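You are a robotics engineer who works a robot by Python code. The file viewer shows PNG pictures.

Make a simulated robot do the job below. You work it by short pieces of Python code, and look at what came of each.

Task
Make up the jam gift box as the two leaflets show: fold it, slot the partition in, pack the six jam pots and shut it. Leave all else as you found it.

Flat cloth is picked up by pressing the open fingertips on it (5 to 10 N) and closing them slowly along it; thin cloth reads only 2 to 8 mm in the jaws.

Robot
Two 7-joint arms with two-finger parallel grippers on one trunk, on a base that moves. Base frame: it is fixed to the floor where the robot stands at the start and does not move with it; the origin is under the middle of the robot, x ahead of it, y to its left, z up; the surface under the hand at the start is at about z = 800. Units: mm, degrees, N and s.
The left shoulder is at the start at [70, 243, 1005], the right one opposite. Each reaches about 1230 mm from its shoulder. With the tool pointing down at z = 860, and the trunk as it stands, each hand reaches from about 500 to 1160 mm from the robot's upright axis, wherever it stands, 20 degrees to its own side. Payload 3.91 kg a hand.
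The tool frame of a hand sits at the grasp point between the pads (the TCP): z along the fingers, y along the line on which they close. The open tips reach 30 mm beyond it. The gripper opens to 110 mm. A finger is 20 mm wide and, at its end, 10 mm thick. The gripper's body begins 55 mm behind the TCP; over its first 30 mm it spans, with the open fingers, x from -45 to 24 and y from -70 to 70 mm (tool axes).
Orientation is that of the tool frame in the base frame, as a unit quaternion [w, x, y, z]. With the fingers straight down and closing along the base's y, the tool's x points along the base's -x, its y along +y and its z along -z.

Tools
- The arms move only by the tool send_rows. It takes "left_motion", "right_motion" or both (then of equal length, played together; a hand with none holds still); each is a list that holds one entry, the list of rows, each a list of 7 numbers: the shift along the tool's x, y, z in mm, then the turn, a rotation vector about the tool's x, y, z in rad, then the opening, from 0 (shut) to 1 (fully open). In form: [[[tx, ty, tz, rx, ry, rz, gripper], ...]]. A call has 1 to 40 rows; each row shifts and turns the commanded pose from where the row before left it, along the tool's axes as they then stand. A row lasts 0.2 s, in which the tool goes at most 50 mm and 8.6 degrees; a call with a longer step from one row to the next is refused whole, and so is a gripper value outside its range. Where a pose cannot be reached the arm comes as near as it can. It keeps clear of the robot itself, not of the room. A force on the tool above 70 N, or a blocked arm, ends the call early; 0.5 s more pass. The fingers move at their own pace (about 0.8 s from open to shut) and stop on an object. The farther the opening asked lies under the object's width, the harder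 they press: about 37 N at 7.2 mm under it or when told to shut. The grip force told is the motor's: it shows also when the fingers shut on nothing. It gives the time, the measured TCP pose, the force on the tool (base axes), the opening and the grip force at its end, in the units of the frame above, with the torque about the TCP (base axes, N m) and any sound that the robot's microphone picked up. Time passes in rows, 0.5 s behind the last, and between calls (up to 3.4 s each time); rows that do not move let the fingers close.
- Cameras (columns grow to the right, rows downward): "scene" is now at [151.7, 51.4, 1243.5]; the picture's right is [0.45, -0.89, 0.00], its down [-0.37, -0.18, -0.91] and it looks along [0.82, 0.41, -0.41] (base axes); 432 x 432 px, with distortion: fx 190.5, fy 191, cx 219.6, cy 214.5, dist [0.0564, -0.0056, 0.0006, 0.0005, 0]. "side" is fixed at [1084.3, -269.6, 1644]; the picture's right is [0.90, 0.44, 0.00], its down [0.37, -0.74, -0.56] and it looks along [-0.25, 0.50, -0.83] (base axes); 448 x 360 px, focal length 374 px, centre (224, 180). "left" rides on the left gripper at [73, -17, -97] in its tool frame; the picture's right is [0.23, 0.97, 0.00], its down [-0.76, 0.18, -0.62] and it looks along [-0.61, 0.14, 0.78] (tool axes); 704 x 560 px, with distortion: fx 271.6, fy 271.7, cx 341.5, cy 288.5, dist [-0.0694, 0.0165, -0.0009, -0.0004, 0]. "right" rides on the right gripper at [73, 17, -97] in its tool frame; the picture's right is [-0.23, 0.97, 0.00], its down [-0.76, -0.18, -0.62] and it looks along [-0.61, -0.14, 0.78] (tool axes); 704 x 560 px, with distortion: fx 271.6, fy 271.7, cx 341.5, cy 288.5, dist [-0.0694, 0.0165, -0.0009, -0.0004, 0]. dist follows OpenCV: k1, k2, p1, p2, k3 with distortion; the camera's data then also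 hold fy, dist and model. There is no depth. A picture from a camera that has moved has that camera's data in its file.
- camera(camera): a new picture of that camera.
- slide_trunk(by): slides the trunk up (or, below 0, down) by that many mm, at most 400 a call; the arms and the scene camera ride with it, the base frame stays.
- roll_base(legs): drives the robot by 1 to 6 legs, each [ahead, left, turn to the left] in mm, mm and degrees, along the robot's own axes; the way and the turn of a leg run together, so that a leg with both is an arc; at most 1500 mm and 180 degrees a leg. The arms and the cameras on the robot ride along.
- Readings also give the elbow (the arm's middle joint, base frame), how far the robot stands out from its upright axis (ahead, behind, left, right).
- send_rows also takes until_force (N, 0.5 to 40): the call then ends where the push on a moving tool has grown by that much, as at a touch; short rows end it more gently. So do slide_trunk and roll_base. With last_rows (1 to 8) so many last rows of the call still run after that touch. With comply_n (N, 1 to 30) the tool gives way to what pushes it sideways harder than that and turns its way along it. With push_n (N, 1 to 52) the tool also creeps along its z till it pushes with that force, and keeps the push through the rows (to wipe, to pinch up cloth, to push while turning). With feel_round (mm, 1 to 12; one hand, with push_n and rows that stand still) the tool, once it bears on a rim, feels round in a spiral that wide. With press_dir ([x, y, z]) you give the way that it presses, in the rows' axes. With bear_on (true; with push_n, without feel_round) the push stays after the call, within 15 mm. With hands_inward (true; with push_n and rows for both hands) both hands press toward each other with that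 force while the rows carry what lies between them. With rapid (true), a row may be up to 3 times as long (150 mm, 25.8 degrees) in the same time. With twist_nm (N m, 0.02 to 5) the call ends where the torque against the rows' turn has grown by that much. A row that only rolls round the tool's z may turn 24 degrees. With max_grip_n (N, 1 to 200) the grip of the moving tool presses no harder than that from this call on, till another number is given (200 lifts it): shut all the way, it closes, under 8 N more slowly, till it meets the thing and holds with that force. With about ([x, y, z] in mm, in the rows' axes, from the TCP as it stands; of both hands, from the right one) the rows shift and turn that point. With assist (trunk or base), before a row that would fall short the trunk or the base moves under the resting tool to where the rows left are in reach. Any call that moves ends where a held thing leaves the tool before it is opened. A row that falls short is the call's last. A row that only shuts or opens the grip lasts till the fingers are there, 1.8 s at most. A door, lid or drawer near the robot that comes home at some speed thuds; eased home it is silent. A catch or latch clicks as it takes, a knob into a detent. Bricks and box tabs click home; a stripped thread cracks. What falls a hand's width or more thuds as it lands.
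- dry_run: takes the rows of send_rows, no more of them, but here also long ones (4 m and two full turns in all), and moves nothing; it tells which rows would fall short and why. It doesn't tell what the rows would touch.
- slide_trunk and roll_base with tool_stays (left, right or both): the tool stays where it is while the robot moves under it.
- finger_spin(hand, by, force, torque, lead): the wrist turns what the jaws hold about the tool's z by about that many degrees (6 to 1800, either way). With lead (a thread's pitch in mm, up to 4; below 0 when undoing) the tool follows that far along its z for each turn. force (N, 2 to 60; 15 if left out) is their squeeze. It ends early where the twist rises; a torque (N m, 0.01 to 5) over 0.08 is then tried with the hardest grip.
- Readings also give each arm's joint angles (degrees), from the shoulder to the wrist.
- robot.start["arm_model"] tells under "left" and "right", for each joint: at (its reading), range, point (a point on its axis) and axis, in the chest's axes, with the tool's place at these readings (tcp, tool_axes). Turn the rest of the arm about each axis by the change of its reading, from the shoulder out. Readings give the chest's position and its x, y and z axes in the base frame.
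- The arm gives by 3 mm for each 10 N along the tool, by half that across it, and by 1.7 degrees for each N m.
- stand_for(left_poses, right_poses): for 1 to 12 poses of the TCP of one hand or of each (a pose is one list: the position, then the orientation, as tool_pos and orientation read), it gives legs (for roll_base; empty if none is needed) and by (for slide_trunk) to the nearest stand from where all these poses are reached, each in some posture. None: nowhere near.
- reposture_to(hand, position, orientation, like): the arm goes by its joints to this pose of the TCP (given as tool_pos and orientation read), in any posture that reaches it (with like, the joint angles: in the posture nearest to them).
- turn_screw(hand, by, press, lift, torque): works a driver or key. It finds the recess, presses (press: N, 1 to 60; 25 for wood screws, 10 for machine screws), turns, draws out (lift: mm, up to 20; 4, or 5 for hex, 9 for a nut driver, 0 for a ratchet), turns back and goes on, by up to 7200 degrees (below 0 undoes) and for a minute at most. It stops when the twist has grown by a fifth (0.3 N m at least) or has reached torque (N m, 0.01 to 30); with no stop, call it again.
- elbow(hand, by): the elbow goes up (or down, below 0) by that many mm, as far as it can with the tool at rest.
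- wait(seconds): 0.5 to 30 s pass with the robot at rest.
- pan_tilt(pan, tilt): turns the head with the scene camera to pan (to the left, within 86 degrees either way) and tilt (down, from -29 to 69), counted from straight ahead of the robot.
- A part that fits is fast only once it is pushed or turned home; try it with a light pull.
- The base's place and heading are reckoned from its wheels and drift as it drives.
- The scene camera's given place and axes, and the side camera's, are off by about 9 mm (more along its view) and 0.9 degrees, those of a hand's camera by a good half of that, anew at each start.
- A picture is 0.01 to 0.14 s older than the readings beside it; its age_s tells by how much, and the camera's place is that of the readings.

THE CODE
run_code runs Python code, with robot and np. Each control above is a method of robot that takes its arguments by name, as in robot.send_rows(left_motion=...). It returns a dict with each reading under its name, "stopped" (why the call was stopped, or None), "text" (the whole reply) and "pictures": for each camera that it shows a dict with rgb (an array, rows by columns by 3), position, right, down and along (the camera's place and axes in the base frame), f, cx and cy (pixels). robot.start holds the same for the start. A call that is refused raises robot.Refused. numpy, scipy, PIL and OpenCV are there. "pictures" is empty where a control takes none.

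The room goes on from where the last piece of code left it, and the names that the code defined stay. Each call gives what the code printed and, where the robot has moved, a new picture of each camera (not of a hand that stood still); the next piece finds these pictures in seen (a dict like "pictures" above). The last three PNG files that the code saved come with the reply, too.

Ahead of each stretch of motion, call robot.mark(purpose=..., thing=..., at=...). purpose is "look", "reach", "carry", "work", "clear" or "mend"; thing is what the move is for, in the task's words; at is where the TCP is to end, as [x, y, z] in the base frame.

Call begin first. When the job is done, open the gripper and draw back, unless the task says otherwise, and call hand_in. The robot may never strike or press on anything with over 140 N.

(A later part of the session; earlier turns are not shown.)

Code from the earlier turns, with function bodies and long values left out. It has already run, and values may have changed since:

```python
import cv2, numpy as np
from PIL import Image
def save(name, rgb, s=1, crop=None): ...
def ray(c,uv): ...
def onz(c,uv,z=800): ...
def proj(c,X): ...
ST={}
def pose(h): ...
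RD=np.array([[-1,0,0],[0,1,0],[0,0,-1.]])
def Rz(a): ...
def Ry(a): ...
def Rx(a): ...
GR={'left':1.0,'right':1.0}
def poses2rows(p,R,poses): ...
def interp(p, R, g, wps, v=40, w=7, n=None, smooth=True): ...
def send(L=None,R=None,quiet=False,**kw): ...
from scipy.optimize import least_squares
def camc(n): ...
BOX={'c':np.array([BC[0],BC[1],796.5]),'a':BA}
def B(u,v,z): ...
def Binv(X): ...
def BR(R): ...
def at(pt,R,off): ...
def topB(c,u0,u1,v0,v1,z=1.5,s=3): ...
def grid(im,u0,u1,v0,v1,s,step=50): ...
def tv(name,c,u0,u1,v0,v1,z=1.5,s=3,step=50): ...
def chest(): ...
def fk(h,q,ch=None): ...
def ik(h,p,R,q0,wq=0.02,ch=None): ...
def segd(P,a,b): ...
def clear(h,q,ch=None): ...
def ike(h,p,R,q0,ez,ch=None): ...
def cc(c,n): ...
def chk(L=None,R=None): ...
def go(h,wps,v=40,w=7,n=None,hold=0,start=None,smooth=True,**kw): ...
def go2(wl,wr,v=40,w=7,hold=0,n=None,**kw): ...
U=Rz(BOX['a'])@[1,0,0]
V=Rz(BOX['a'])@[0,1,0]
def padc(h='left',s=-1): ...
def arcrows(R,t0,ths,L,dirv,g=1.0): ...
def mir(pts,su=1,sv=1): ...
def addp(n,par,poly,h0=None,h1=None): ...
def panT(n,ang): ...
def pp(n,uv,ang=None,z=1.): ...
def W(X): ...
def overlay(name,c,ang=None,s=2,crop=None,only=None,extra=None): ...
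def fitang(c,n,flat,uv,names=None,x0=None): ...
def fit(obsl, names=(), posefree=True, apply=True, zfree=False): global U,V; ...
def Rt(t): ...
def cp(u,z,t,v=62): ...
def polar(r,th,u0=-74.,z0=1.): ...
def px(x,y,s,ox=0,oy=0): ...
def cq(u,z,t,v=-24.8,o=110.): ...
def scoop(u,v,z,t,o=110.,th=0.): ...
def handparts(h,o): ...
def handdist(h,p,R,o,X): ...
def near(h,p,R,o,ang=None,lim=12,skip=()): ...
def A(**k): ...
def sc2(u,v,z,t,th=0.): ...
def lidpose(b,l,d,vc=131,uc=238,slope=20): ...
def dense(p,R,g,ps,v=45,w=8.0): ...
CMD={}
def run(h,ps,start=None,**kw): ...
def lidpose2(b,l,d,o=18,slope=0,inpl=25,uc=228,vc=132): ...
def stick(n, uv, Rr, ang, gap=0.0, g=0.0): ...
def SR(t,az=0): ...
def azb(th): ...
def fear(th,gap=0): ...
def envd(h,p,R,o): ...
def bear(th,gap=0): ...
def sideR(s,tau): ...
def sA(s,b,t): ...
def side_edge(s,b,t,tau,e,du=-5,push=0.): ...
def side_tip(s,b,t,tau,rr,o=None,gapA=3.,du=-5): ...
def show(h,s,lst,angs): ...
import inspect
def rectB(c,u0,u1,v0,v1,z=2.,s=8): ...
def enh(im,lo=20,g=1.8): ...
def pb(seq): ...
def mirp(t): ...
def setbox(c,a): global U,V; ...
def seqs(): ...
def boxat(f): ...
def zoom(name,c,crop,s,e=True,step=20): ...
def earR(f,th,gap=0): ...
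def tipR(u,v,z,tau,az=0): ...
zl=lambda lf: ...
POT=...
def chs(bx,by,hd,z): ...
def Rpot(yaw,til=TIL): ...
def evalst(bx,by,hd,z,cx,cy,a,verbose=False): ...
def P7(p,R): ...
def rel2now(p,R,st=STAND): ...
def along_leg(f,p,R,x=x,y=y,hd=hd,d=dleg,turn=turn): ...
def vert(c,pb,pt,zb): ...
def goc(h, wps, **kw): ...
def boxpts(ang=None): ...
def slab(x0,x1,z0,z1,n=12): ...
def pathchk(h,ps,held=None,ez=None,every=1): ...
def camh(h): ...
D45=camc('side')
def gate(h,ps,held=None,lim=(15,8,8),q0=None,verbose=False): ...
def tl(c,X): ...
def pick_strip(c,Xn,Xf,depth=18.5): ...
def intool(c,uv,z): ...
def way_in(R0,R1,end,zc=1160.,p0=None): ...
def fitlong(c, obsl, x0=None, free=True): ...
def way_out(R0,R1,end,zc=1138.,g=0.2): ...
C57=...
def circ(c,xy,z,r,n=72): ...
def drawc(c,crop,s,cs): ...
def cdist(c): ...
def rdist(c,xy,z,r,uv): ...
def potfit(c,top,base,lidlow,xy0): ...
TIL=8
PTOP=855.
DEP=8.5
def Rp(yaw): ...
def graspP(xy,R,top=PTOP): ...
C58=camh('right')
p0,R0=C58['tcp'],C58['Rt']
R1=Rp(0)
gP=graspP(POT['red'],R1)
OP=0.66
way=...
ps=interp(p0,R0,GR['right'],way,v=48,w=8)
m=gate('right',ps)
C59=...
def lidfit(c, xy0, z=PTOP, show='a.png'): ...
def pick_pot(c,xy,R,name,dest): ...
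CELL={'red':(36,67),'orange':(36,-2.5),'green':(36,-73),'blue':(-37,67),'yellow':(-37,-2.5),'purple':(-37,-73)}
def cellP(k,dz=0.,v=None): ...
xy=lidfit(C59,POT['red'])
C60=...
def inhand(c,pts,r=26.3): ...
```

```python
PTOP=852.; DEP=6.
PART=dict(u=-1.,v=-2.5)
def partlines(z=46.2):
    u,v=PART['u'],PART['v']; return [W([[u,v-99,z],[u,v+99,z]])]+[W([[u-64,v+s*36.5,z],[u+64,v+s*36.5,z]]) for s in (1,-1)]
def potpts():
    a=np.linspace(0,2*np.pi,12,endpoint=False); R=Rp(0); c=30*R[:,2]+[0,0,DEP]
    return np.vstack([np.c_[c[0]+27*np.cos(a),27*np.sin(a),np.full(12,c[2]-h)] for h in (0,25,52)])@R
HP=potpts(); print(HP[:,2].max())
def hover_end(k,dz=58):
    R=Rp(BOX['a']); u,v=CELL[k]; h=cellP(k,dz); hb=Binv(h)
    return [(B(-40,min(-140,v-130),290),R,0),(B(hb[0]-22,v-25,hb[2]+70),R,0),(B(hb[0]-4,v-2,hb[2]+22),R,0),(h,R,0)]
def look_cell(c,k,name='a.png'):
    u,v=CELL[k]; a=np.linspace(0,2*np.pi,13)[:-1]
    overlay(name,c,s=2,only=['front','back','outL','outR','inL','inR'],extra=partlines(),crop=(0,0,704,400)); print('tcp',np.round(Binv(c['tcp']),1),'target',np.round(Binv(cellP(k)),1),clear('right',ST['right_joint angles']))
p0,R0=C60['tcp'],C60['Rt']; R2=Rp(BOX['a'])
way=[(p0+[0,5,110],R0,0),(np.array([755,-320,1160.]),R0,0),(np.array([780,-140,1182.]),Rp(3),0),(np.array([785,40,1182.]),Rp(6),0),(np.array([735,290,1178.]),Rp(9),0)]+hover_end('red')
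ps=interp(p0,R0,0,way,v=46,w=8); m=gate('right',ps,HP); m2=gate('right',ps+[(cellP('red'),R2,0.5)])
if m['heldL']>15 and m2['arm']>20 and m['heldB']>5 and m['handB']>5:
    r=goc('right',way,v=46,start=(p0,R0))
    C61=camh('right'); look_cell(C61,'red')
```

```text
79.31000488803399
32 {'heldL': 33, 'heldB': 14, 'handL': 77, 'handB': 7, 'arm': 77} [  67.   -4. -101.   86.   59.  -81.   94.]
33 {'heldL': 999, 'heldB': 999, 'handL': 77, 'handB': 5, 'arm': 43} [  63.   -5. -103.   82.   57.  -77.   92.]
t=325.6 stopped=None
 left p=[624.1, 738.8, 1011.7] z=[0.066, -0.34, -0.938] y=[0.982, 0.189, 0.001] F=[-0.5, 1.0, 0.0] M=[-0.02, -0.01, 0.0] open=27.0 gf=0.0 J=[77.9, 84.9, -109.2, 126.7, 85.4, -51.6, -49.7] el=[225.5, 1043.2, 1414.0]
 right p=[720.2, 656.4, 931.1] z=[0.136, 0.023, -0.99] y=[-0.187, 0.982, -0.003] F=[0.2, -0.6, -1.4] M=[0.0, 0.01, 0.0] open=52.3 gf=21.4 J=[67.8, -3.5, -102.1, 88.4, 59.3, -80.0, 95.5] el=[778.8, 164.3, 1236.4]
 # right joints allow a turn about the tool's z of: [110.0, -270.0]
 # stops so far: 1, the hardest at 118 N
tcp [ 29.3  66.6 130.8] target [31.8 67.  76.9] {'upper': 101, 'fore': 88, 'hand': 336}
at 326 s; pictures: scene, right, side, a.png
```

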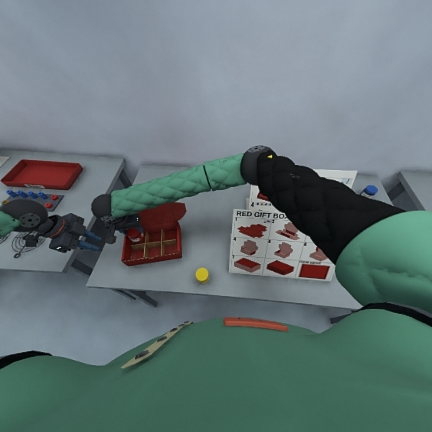

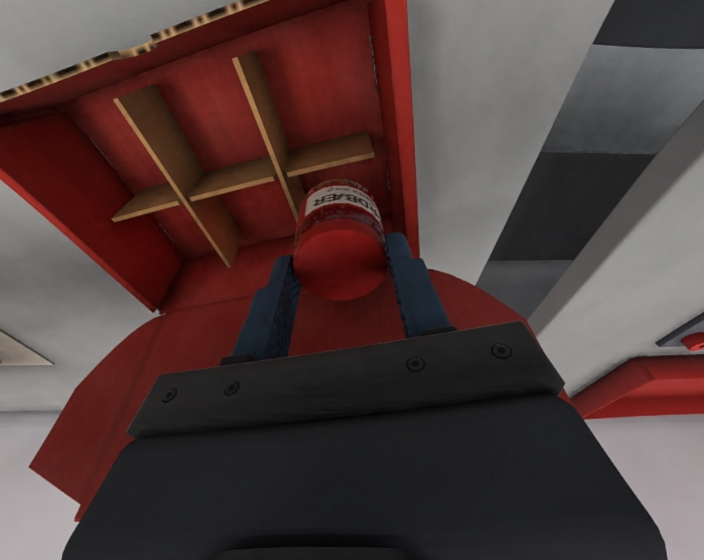

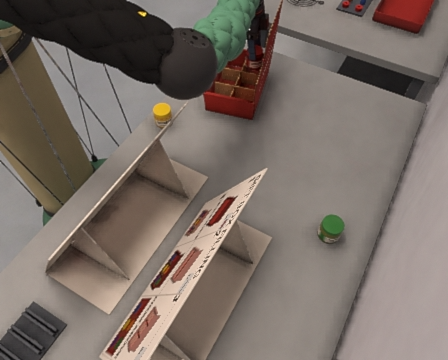

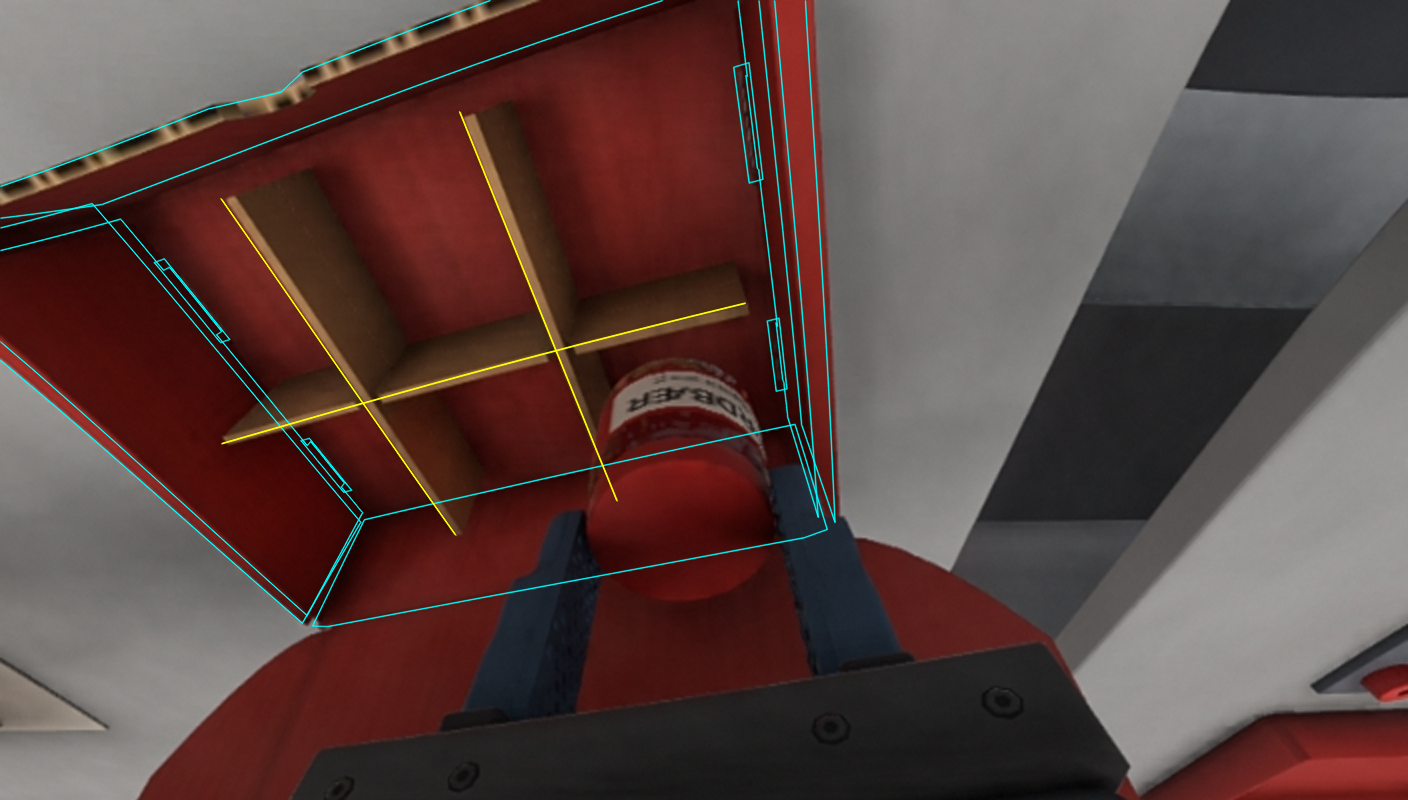

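```python
def lower_pot(c,k,du=0.,dv=0.,vshift=None):
    R=Rp(BOX['a']); t=cellP(k)+du*U+dv*V; p0=c['tcp']; ps=[]
    zs=np.r_[np.linspace(p0[2],t[2]+6,11)[1:],t[2]+np.array([3.5,1,-1.5,-4,-6.5])]
    for i,z in enumerate(zs):
        f=min(1,(i+1)/2); xy=p0[:2]+(t[:2]-p0[:2])*f
        if vshift is not None: xy=xy+V[:2]*vshift*np.clip((t[2]+40-z)/12,0,1)
        ps.append((np.r_[xy,z],R,0.))
    rows=poses2rows(p0,c['Rt'],ps); chk(R=rows); r=send(R=rows,until_force=5); c2=camh('right'); print('down at',np.round(Binv(c2['tcp']),1)); return r,c2
r,C62=lower_pot(C61,'red',du=0.5,dv=1.)
zoom('a.png',C62,(150,60,560,380),3);
```

```text
t=328.9 stopped=stopped in row 14 (right hand): the force on the tool changed by as much as was asked; the commanded pose now lies on the row's line, as far along as the tool got
 left p=[624.2, 738.6, 1011.6] z=[0.066, -0.34, -0.938] y=[0.982, 0.189, 0.001] F=[-0.1, -0.4, 0.0] M=[0.03, 0.05, 0.01] open=27.0 gf=0.0 J=[77.9, 85.0, -109.1, 126.7, 85.5, -51.7, -49.7] el=[227.8, 1045.4, 1411.6]
 right p=[723.4, 658.8, 880.3] z=[0.134, 0.021, -0.991] y=[-0.187, 0.982, -0.005] F=[-0.4, -0.5, 0.0] M=[-0.06, 0.0, 0.0] open=52.3 gf=21.4 J=[65.1, -4.4, -104.2, 84.0, 57.3, -76.9, 94.1] el=[765.4, 172.5, 1207.1]
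 # right joints allow a turn about the tool's z of: [110.0, -270.0]
 # stops so far: 1, the hardest at 118 N
 # stopped in row 14 (right hand): the force on the tool changed by as much as was asked; the commanded pose now lies on the row's line, as far along as the tool got
down at [31.4 68.7 79.4]
at 329 s; pictures: scene, right, side, a.png
```

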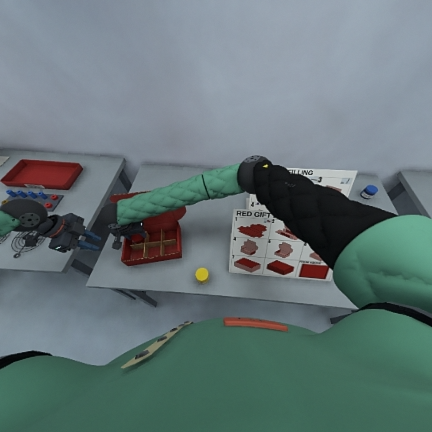

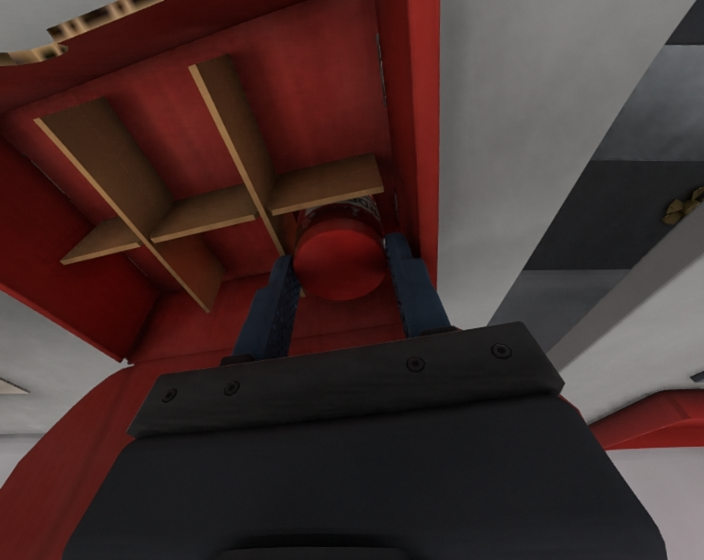

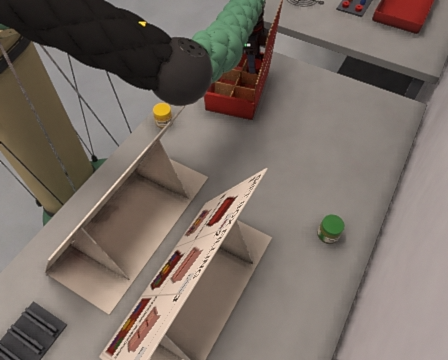

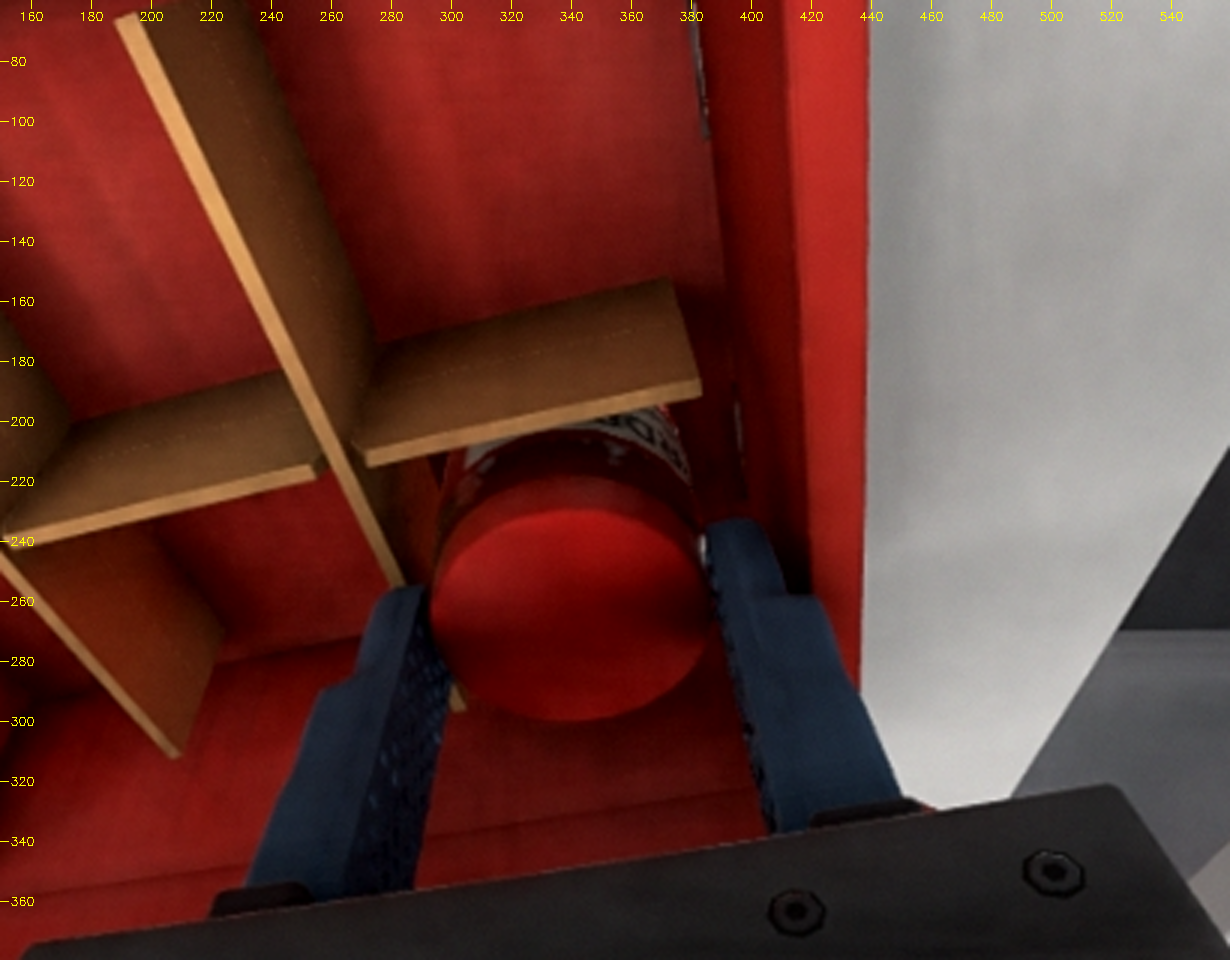

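```python
def release(k):
    robot.mark(purpose='clear',thing=k+' jam pot',at=(pose('right')[0]+[0,0,50]).round().tolist())
    r=send(R=[[0,0,0,0,0,0,0.505],[0,0,0,0,0,0,0.53],[0,0,0,0,0,0,0.53]],quiet=True); print(r['right_opening'],r['right_ft_force'],[l for l in r['text'].split('\n') if 'heard' in l]); return camh('right')
def out_of_cell(c):
    p0,R0=c['tcp'],c['Rt']; pb_=Binv(p0)
    return [(p0+[0,0,34],R0,0.53),(B(min(pb_[0]-18,5),pb_[1]-22,pb_[2]+95),R0,0.58),(B(-40,min(-150,pb_[1]-130),272),R0,OP)]
C63=release('red'); p0,R0=C63['tcp'],C63['Rt']
for yaw in (0,-40,40,70):
    R1=Rp(yaw); gP=graspP(POT['orange'],R1)
    way=out_of_cell(C63)+[(np.array([760,280,1135.]),Rp(8+(yaw-8)*0.2),OP),(np.array([950,50,1140.]),Rp(8+(yaw-8)*0.6),OP),(np.array([1110,-140,1120.]),R1,OP),(gP+[0,0,130],R1,OP),(gP+[0,0,45],R1,OP)]
    ps=interp(p0,R0,GR['right'],way,v=48,w=8); m=gate('right',ps+[(gP,R1,OP)]); q=ST['right_joint angles']
    for p,R,g in ps+[(gP,R1,OP)]: q,e=ik('right',p,R,q)
    print(yaw,clear('right',q),np.round(fk('right',q)[2][3]))
```

```text
58.3 [0.1, -0.1, 2.2] []
30 {'heldL': 999, 'heldB': 999, 'handL': 33, 'handB': 3, 'arm': 21} [ 67.  52. -96.  68.  82. -55.  28.]
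0 {'upper': 208, 'fore': 21, 'hand': 74} [ 687. -327. 1300.]
30 {'heldL': 999, 'heldB': 999, 'handL': 33, 'handB': 3, 'arm': 22} [ 67.  51. -95.  67.  76. -61.  71.]
-40 {'upper': 196, 'fore': 22, 'hand': 80} [ 694. -316. 1293.]
30 {'heldL': 999, 'heldB': 999, 'handL': 34, 'handB': 3, 'arm': 24} [ 68.  52. -97.  66.  90. -55. -19.]
40 {'upper': 208, 'fore': 24, 'hand': 82} [ 688. -326. 1301.]
30 {'heldL': 999, 'heldB': 999, 'handL': 32, 'handB': 3, 'arm': 29} [ 68.  51. -96.  62.  96. -57. -53.]
70 {'upper': 202, 'fore': 29, 'hand': 96} [ 694. -318. 1299.]
at 330 s; pictures: scene, right, side
```

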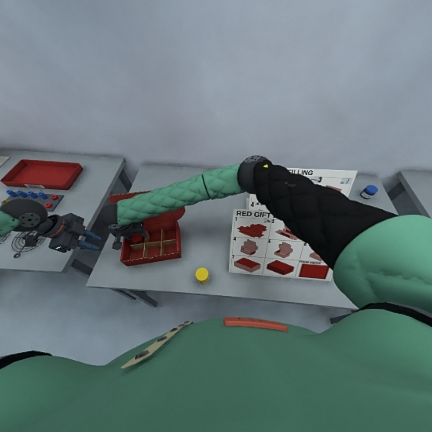

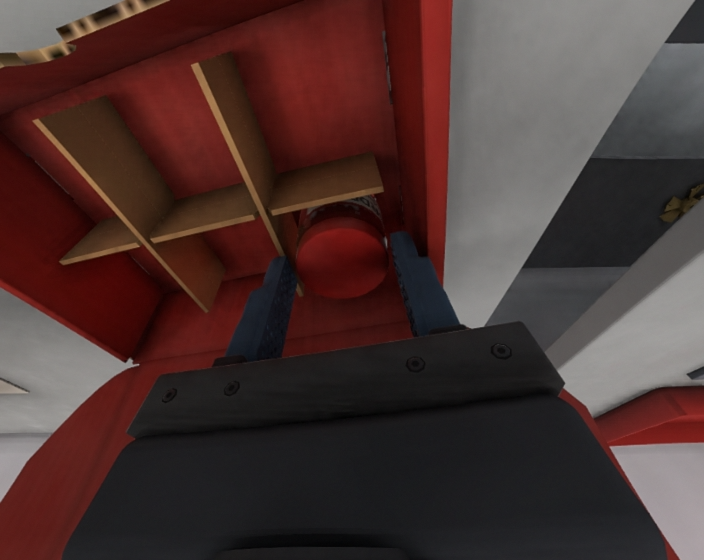

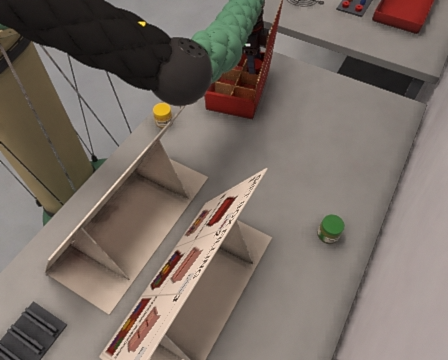

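```python
def onx(c,uv,x):
    o=(np.array(c['position'])-c['tcp'])@c['Rt']; d=ray(c,uv)[0]@c['Rt']; return o+d*(x-o[0])/d[0]
for uv in [(384.7,235),(399,232),(405,240),(410.5,257.5),(422,258.5),(430,282),(447,322)]: print(uv,np.round(onx(C60,uv,10),1))
for c in (C61,C62,C63):
    pass
print(Binv(onz(C62,(438.7,100),872)[0]),Binv(onz(C63,(450.5,100),872)[0]),Binv(onz(C62,(191.5,66),847)[0]),Binv(onz(C63,(195,65),847)[0]))
D63=camc('side'); save('a.png',np.hstack([D45['rgb'][20:130,195:285],D63['rgb'][20:130,195:285]]),7)
```

```text
(384.7, 235) [10.  27.  28.2]
(399, 232) [10.  34.7 28.3]
(405, 240) [10.  36.2 18.9]
(410.5, 257.5) [10.  35.7  2.4]
(422, 258.5) [10.  40.4 -0.1]
(430, 282) [ 10.   39.6 -17.3]
(447, 322) [ 10.   39.8 -39.6]
[-37.81 117.46  71.  ] [-37.87 119.9   71.  ] [-63.71  36.44  46.  ] [-63.85  38.22  46.  ]
at 330 s; pictures: a.png
```

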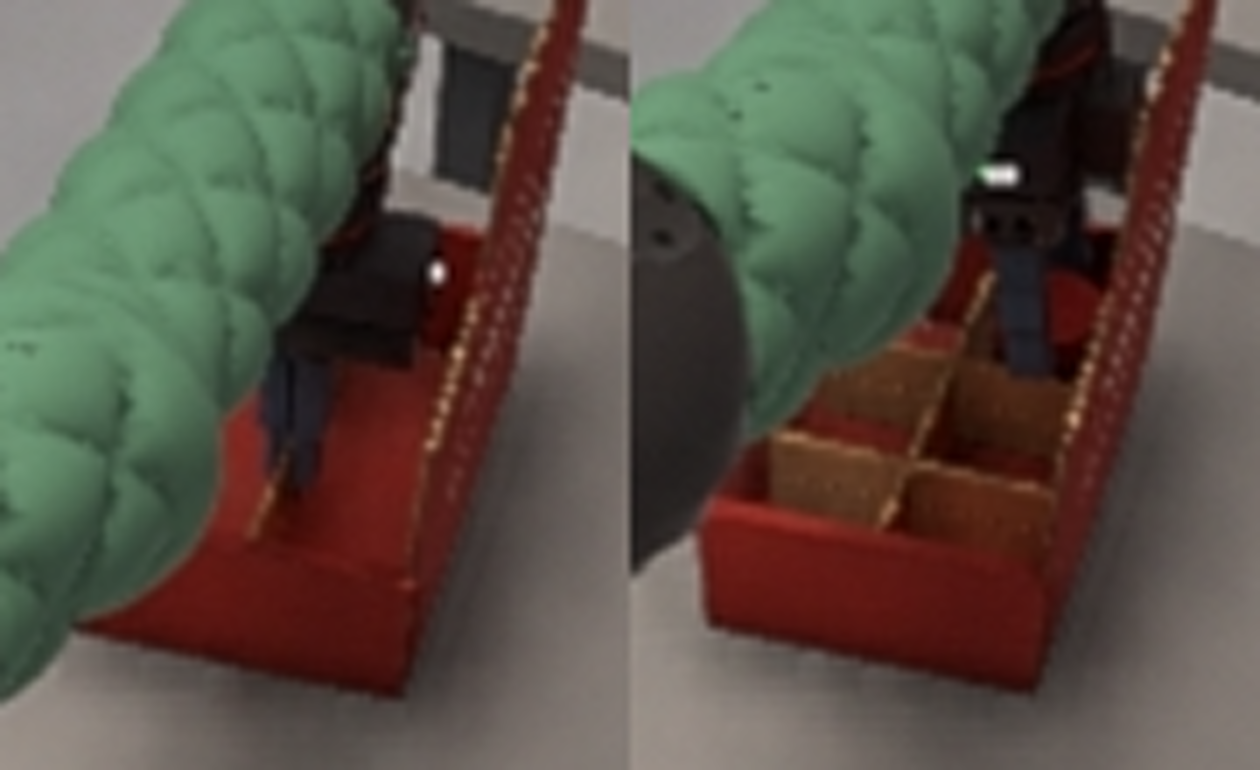

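```python
BOX['c']+=V*2.5; PART['v']=-1.5
CELL.update(orange=(36,-1.5),green=(36,-72))
yaw=30; R1=Rp(yaw); gP=graspP(POT['orange'],R1)
way=out_of_cell(C63)+[(np.array([760,280,1135.]),Rp(12),OP),(np.array([950,50,1140.]),Rp(20),OP),(np.array([1110,-140,1120.]),R1,OP),(gP+[0,0,130],R1,OP),(gP+[0,0,50],R1,OP)]
robot.mark(purpose='reach',thing='orange jam pot',at=gP.round().tolist())
r=goc('right',way,v=48,start=(p0,R0))
C64=camh('right'); print(clear('right',ST['right_joint angles'])); q,e=ik('right',gP,R1,ST['right_joint angles']); print(clear('right',q))
src=inspect.getsource(lidfit).replace('25.6','26.3').replace('z=PTOP','z=852.'); exec(src)
xy=lidfit(C64,POT['orange'])
```

```text
t=336.8 stopped=None
 left p=[624.9, 735.8, 1012.1] z=[0.064, -0.339, -0.938] y=[0.982, 0.189, -0.001] F=[0.2, 0.9, -0.4] M=[0.0, -0.02, 0.0] open=27.0 gf=0.0 J=[80.4, 85.3, -111.6, 126.4, 86.3, -51.5, -50.8] el=[222.5, 1044.1, 1410.2]
 right p=[1129.7, -172.6, 928.6] z=[0.114, 0.068, -0.991] y=[-0.5, 0.866, 0.002] F=[-0.3, -0.2, 0.6] M=[-0.01, -0.01, -0.02] open=72.3 gf=0.1 J=[71.3, 55.8, -95.9, 72.1, 86.7, -58.5, -4.2] el=[672.8, -354.0, 1326.1]
 # right joints allow a turn about the tool's z of: [170.0, -160.0]
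 # stops so far: 1, the hardest at 118 N
{'upper': 243, 'fore': 62, 'hand': 82}
{'upper': 209, 'fore': 22, 'hand': 79}
lid [1131.7 -174.6   26.3] 25 rms 0.07
at 337 s; pictures: scene, right, side, a.png
```

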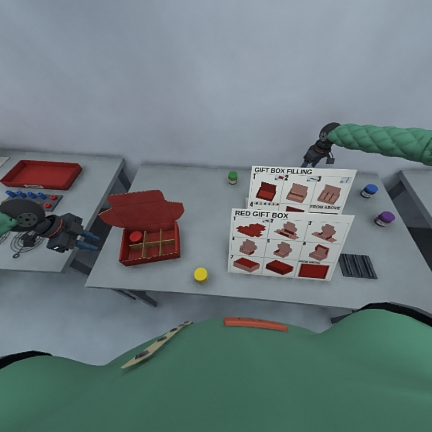

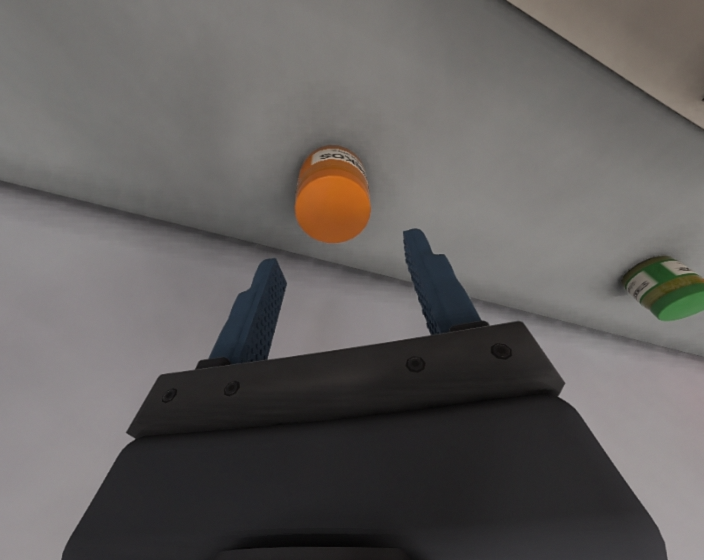

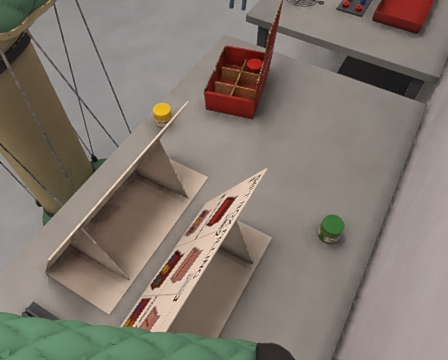

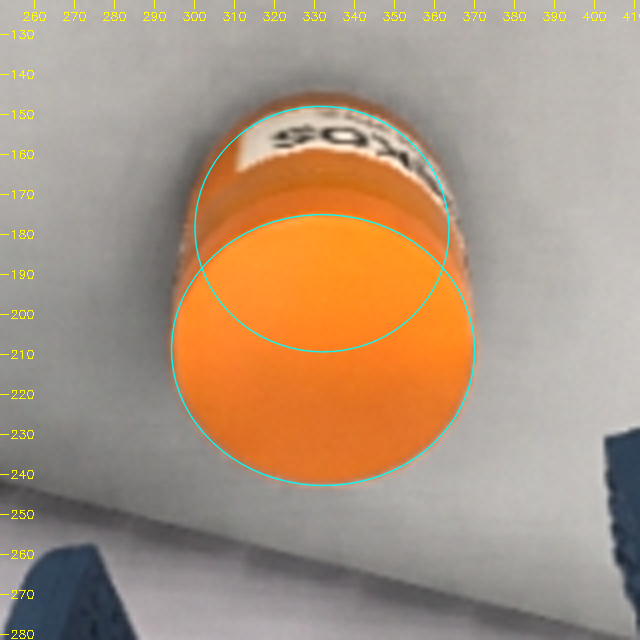

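```python
r=pick_pot(C64,xy,R1,'orange',cellP('orange'))
C65=camh('right'); zoom('b.png',C65,(230,130,450,350),3)
def inhand_auto(c):
    tip=c['tcp']+30*c['Rt'][:,2]; im=c['rgb'].astype(np.float32); sat=cv2.GaussianBlur((im.max(2)-im.min(2))/(im.max(2)+8),(0,0),0.6)
    az=np.arctan2(-c['Rt'][1,0],-c['Rt'][0,0]); z=tip[2]+6; pts=[]
    for a in az+np.radians(np.linspace(-55,55,15)):
        rr=np.arange(19,33,0.1); X=np.c_[tip[0]+rr*np.cos(a),tip[1]+rr*np.sin(a),np.full(len(rr),z)]; uv=proj(c,X).astype(np.float32)
        s=cv2.remap(sat,uv[None,:,0],uv[None,:,1],cv2.INTER_LINEAR)[0]; lo,hi=s[-8:].mean(),s[:8].mean()
        if hi-lo>0.2: pts.append(uv[np.argmax(s<(lo+hi)/2)])
    print('far rim row',np.round(max(p[1] for p in pts),1),'(red pot: 299.5)')
inhand_auto(C65)
```

```text
t=338.7 stopped=None
 left p=[624.9, 735.8, 1012.0] z=[0.064, -0.339, -0.938] y=[0.982, 0.189, -0.001] F=[-0.7, -0.8, 0.9] M=[0.0, -0.01, 0.01] open=27.0 gf=0.1 J=[80.2, 85.2, -111.7, 126.3, 86.2, -51.2, -50.8] el=[225.8, 1047.6, 1412.8]
 right p=[1126.6, -175.2, 879.1] z=[0.126, 0.067, -0.99] y=[-0.503, 0.864, -0.006] F=[-0.4, -0.5, -0.3] M=[-0.02, 0.05, -0.01] open=51.7 gf=21.4 J=[67.8, 53.8, -96.3, 68.4, 86.7, -54.1, -5.7] el=[678.5, -341.2, 1305.6]
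 # left_mean force: [0.66, 0.02, -0.03]
 # right_mean force: [-0.06, 0.29, 0.27]
 # right joints allow a turn about the tool's z of: [180.0, -160.0]
 # stops so far: 1, the hardest at 118 N
t=339.8 stopped=None
 left p=[624.3, 735.2, 1010.7] z=[0.064, -0.339, -0.938] y=[0.982, 0.189, -0.001] F=[-0.1, 0.8, -0.5] M=[-0.01, -0.01, -0.03] open=27.0 gf=0.0 J=[80.1, 85.2, -111.8, 126.2, 86.1, -51.1, -50.8] el=[224.5, 1045.4, 1413.8]
 right p=[1126.8, -173.9, 915.6] z=[0.126, 0.067, -0.99] y=[-0.503, 0.864, -0.006] F=[0.3, -0.5, -1.3] M=[0.01, 0.0, -0.02] open=51.7 gf=21.4 J=[70.2, 55.6, -96.4, 71.5, 86.4, -56.3, -4.4] el=[670.3, -353.6, 1323.4]
 # right joints allow a turn about the tool's z of: [170.0, -160.0]
 # stops so far: 1, the hardest at 118 N
far rim row 296.2 (red pot: 299.5)
at 340 s; pictures: scene, right, side, b.png
```

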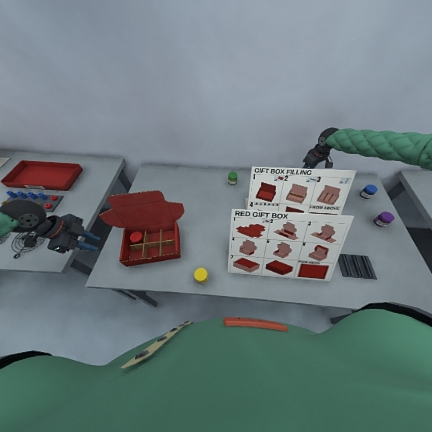

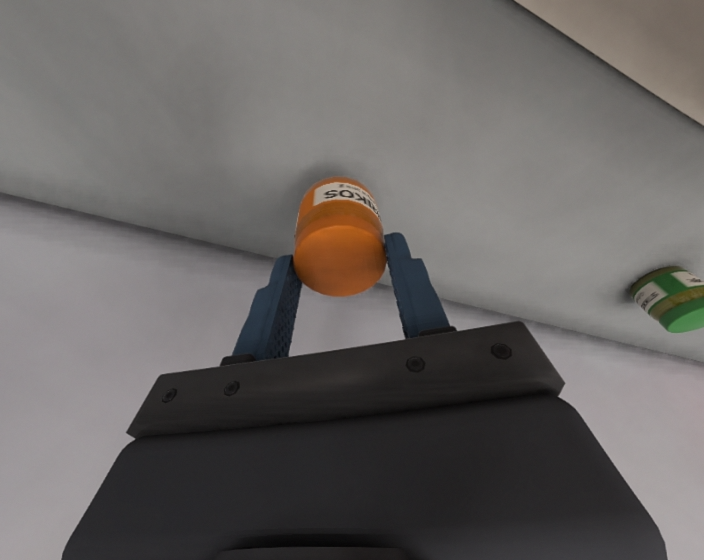

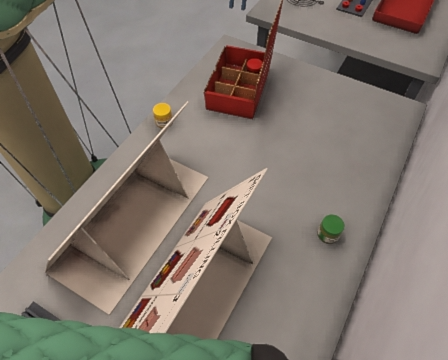

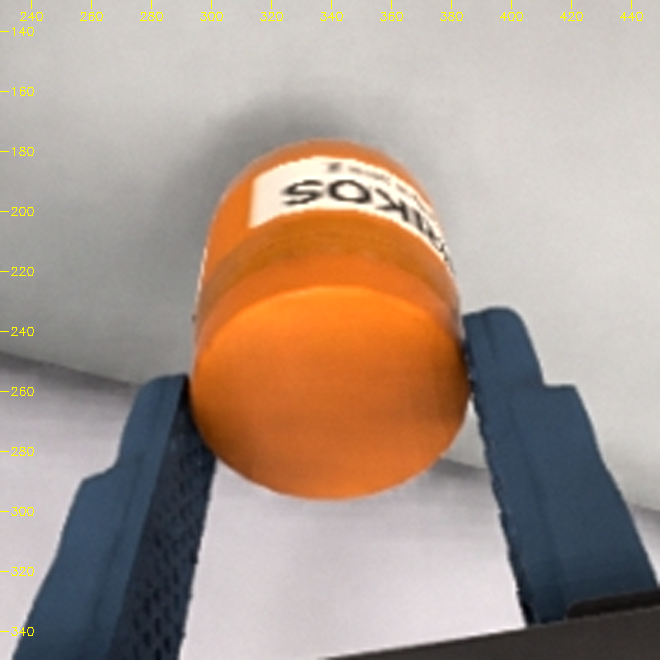

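```python
p0,R0=C65['tcp'],C65['Rt']; R2=Rp(BOX['a'])
way=[(p0+[0,0,130],R0,0),(np.array([1100,-130,1172.]),Rp(28),0),(np.array([950,50,1182.]),Rp(21),0),(np.array([755,290,1178.]),Rp(14),0)]+hover_end('orange')
ps=interp(p0,R0,0,way,v=46,w=8); m=gate('right',ps,HP); m2=gate('right',ps+[(cellP('orange'),R2,0.5)])
if m['heldL']>15 and m2['arm']>20 and m['heldB']>5 and m['handB']>5:
    r=goc('right',way,v=46,start=(p0,R0))
    C66=camh('right'); look_cell(C66,'orange')
```

```text
29 {'heldL': 34, 'heldB': 14, 'handL': 51, 'handB': 12, 'arm': 59} [  69.    2. -103.   94.   60.  -79.   96.]
30 {'heldL': 999, 'heldB': 999, 'handL': 51, 'handB': 11, 'arm': 43} [  66.    2. -106.   90.   57.  -76.   95.]
t=346.7 stopped=None
 left p=[624.5, 736.7, 1012.9] z=[0.065, -0.342, -0.937] y=[0.982, 0.19, -0.001] F=[0.0, 0.0, -0.1] M=[-0.03, 0.0, 0.01] open=27.0 gf=0.1 J=[78.7, 85.0, -109.9, 126.7, 85.5, -51.6, -49.8] el=[226.1, 1045.4, 1410.5]
 right p=[740.3, 593.2, 937.5] z=[0.134, 0.026, -0.991] y=[-0.182, 0.983, 0.002] F=[0.0, 0.1, -1.7] M=[-0.01, 0.01, 0.02] open=51.6 gf=21.3 J=[69.9, 3.4, -103.1, 95.4, 59.8, -78.9, 96.1] el=[798.1, 102.5, 1247.6]
 # right joints allow a turn about the tool's z of: [120.0, -270.0]
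 # stops so far: 1, the hardest at 118 N
tcp [ 36.   -2.8 136.2] target [31.8 -1.5 76.9] {'upper': 123, 'fore': 89, 'hand': 270}
at 347 s; pictures: scene, right, side, a.png
```

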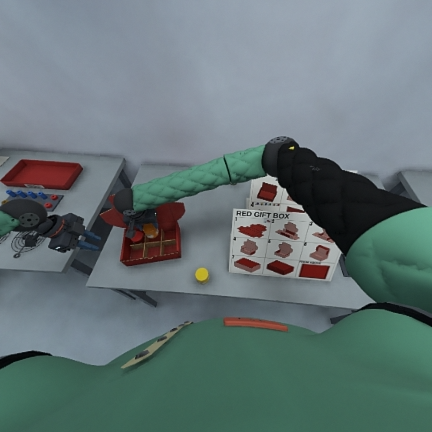

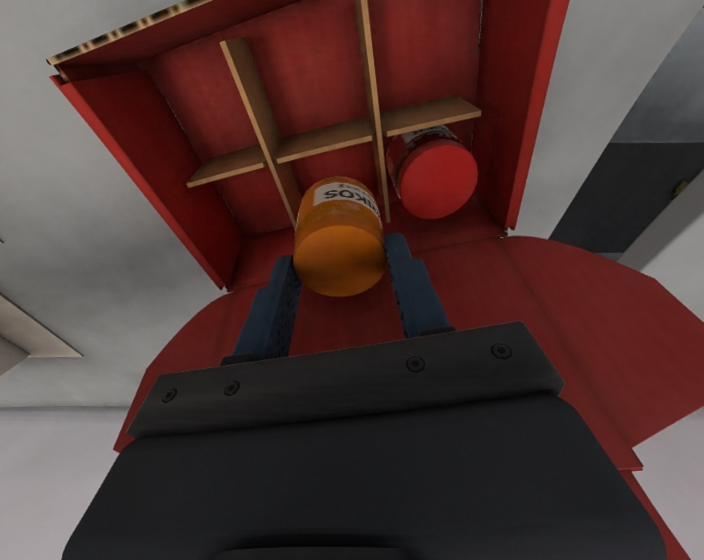

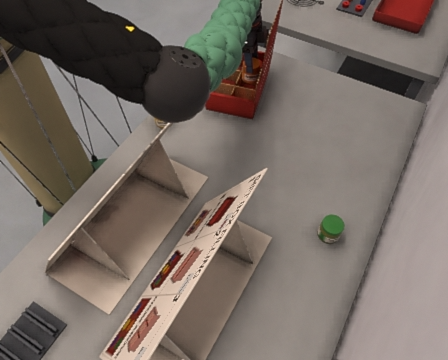

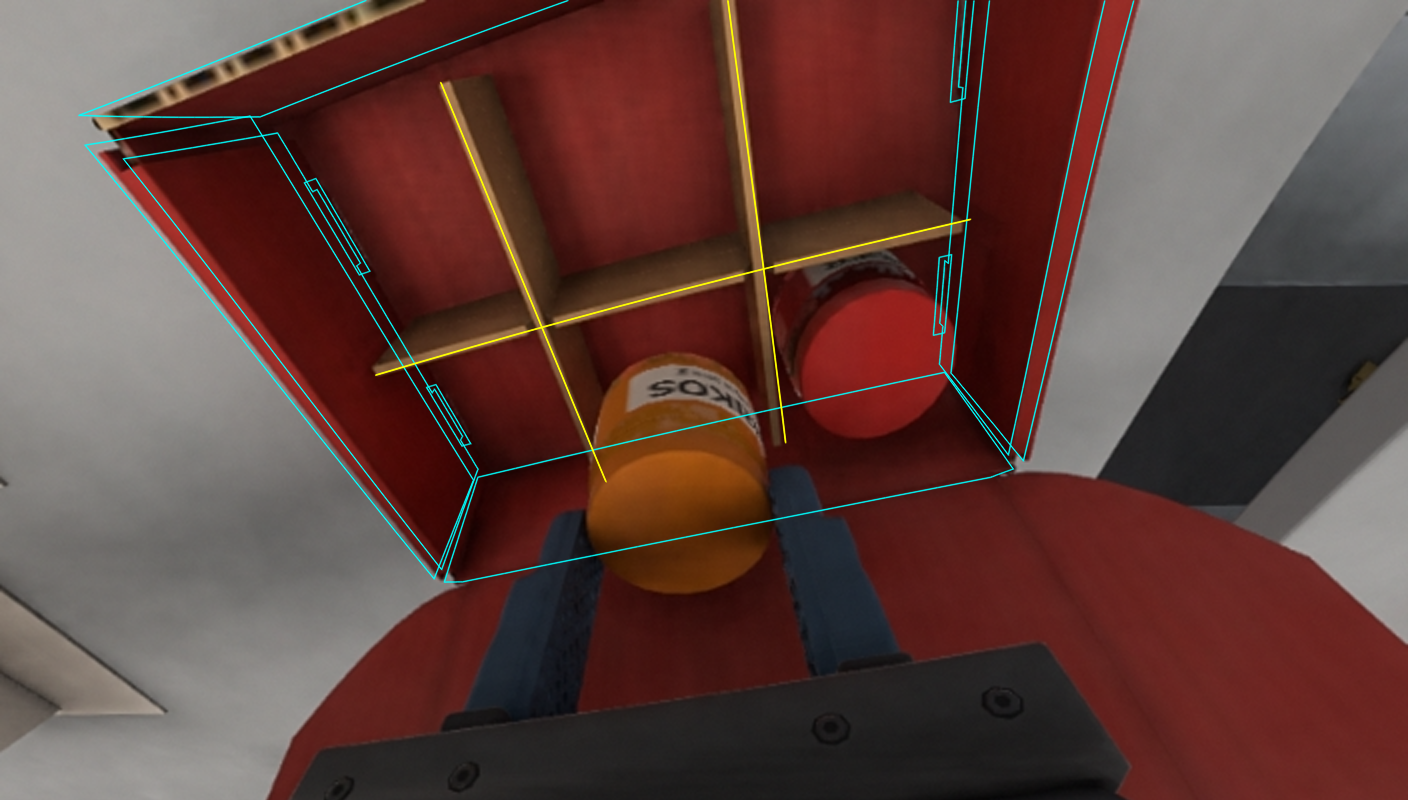

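```python
r,C67=lower_pot(C66,'orange',du=1.5,dv=-0.5)
zb=Binv(C67['tcp'])[2]
if zb<83:
    C68=release('orange'); p0,R0=C68['tcp'],C68['Rt']
    save('b.png',np.hstack([enh(C67['rgb'])[100:340,150:520],enh(C68['rgb'])[100:340,150:520]]),2)
    POT['green']=(1131,221); R1=Rp(20); gP=graspP(POT['green'],R1)
    way=out_of_cell(C68)+[(np.array([790,320,1130.]),Rp(13),OP),(np.array([1000,260,1110.]),Rp(17),OP),(gP+[-15,5,140],R1,OP),(gP+[0,0,48],R1,OP)]
    ps=interp(p0,R0,GR['right'],way,v=48,w=8); m=gate('right',ps); m2=gate('right',ps+[(gP,R1,OP)])
```

```text
t=350.1 stopped=stopped in row 14 (right hand): the force on the tool changed by as much as was asked; the commanded pose now lies on the row's line, as far along as the tool got
 left p=[624.7, 737.0, 1012.6] z=[0.065, -0.342, -0.937] y=[0.982, 0.19, -0.001] F=[0.0, -0.3, -0.7] M=[0.0, -0.02, 0.0] open=27.0 gf=0.1 J=[78.6, 84.9, -110.0, 126.6, 85.5, -51.5, -49.8] el=[225.7, 1046.2, 1411.7]
 right p=[737.6, 591.7, 880.7] z=[0.134, 0.024, -0.991] y=[-0.182, 0.983, -0.0] F=[-0.9, 0.6, -1.8] M=[0.0, 0.02, -0.04] open=51.6 gf=21.5 J=[66.9, 2.5, -105.8, 91.4, 57.1, -75.4, 95.5] el=[787.8, 107.4, 1220.3]
 # right joints allow a turn about the tool's z of: [120.0, -280.0]
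 # stops so far: 1, the hardest at 118 N
 # stopped in row 14 (right hand): the force on the tool changed by as much as was asked; the commanded pose now lies on the row's line, as far along as the tool got
down at [33.  -2.4 79.6]
58.3 [0.6, -0.5, 0.0] []
21 {'heldL': 999, 'heldB': 999, 'handL': 48, 'handB': 10, 'arm': 57} [ 73.  30. -98.  72.  76. -63.  35.]
22 {'heldL': 999, 'heldB': 999, 'handL': 48, 'handB': 10, 'arm': 22} [ 70.  28. -99.  68.  75. -60.  34.]
at 351 s; pictures: scene, right, side, b.png
```

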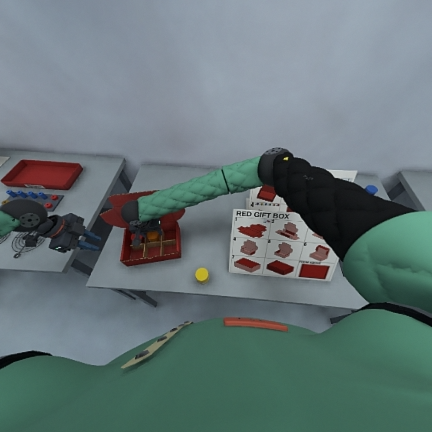

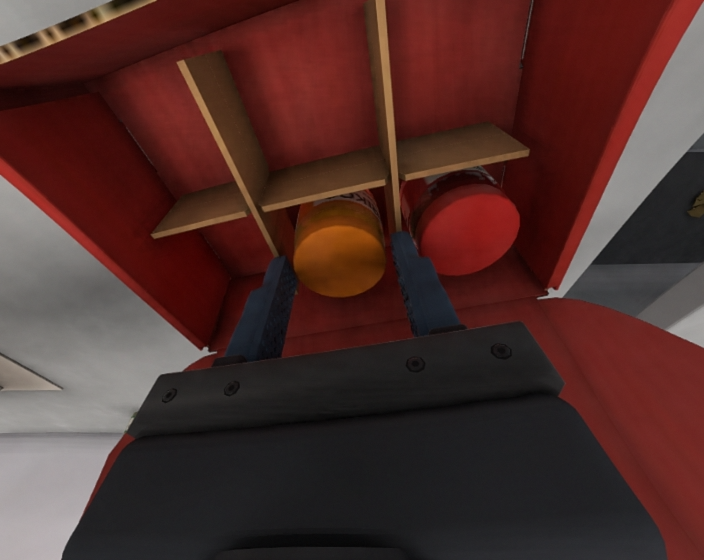

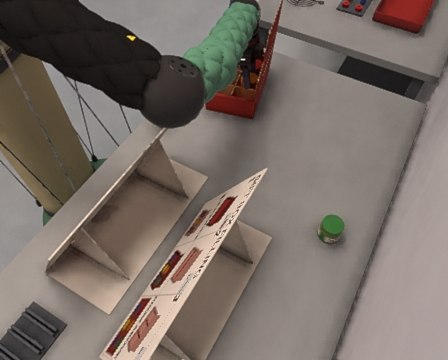

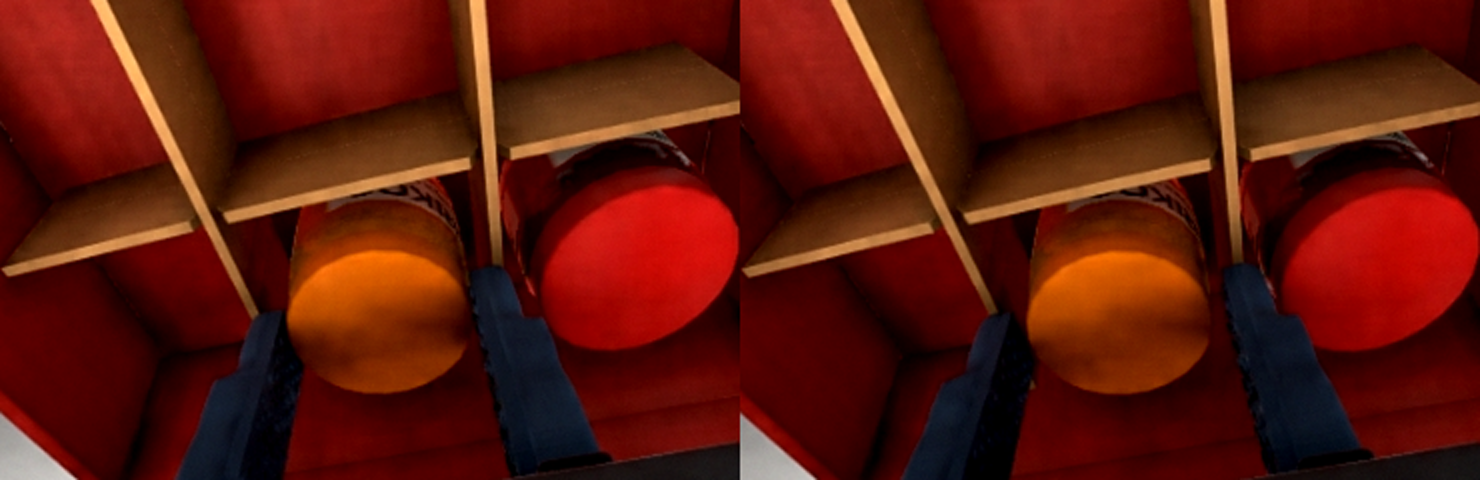

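```python
BOX['c']+=V*2.0; PART['v']=-4.
robot.mark(purpose='reach',thing='green jam pot',at=gP.round().tolist())
r=goc('right',way,v=48,start=(p0,R0))
C69=camh('right'); print(clear('right',ST['right_joint angles'])); q,e=ik('right',gP,R1,ST['right_joint angles']); cq=clear('right',q); print(cq)
xy=lidfit(C69,POT['green'])
```

```text
t=355.9 stopped=None
 left p=[624.2, 736.6, 1013.1] z=[0.066, -0.341, -0.938] y=[0.982, 0.19, 0.0] F=[-0.5, 0.0, 0.0] M=[0.0, 0.03, -0.02] open=27.0 gf=0.1 J=[78.7, 85.3, -110.0, 126.6, 85.9, -51.5, -50.4] el=[222.7, 1044.4, 1412.3]
 right p=[1128.7, 222.6, 926.7] z=[0.132, 0.046, -0.99] y=[-0.345, 0.938, -0.003] F=[-0.1, -0.2, 0.5] M=[0.01, 0.02, 0.0] open=72.8 gf=0.2 J=[73.3, 30.5, -97.8, 73.7, 74.9, -63.6, 36.1] el=[793.3, -150.7, 1296.1]
 # right joints allow a turn about the tool's z of: [140.0, -200.0]
 # stops so far: 1, the hardest at 118 N
{'upper': 169, 'fore': 60, 'hand': 72}
{'upper': 142, 'fore': 22, 'hand': 68}
lid [1129.1  221.6   26.1] 25 rms 0.09
at 356 s; pictures: scene, right, side, a.png
```

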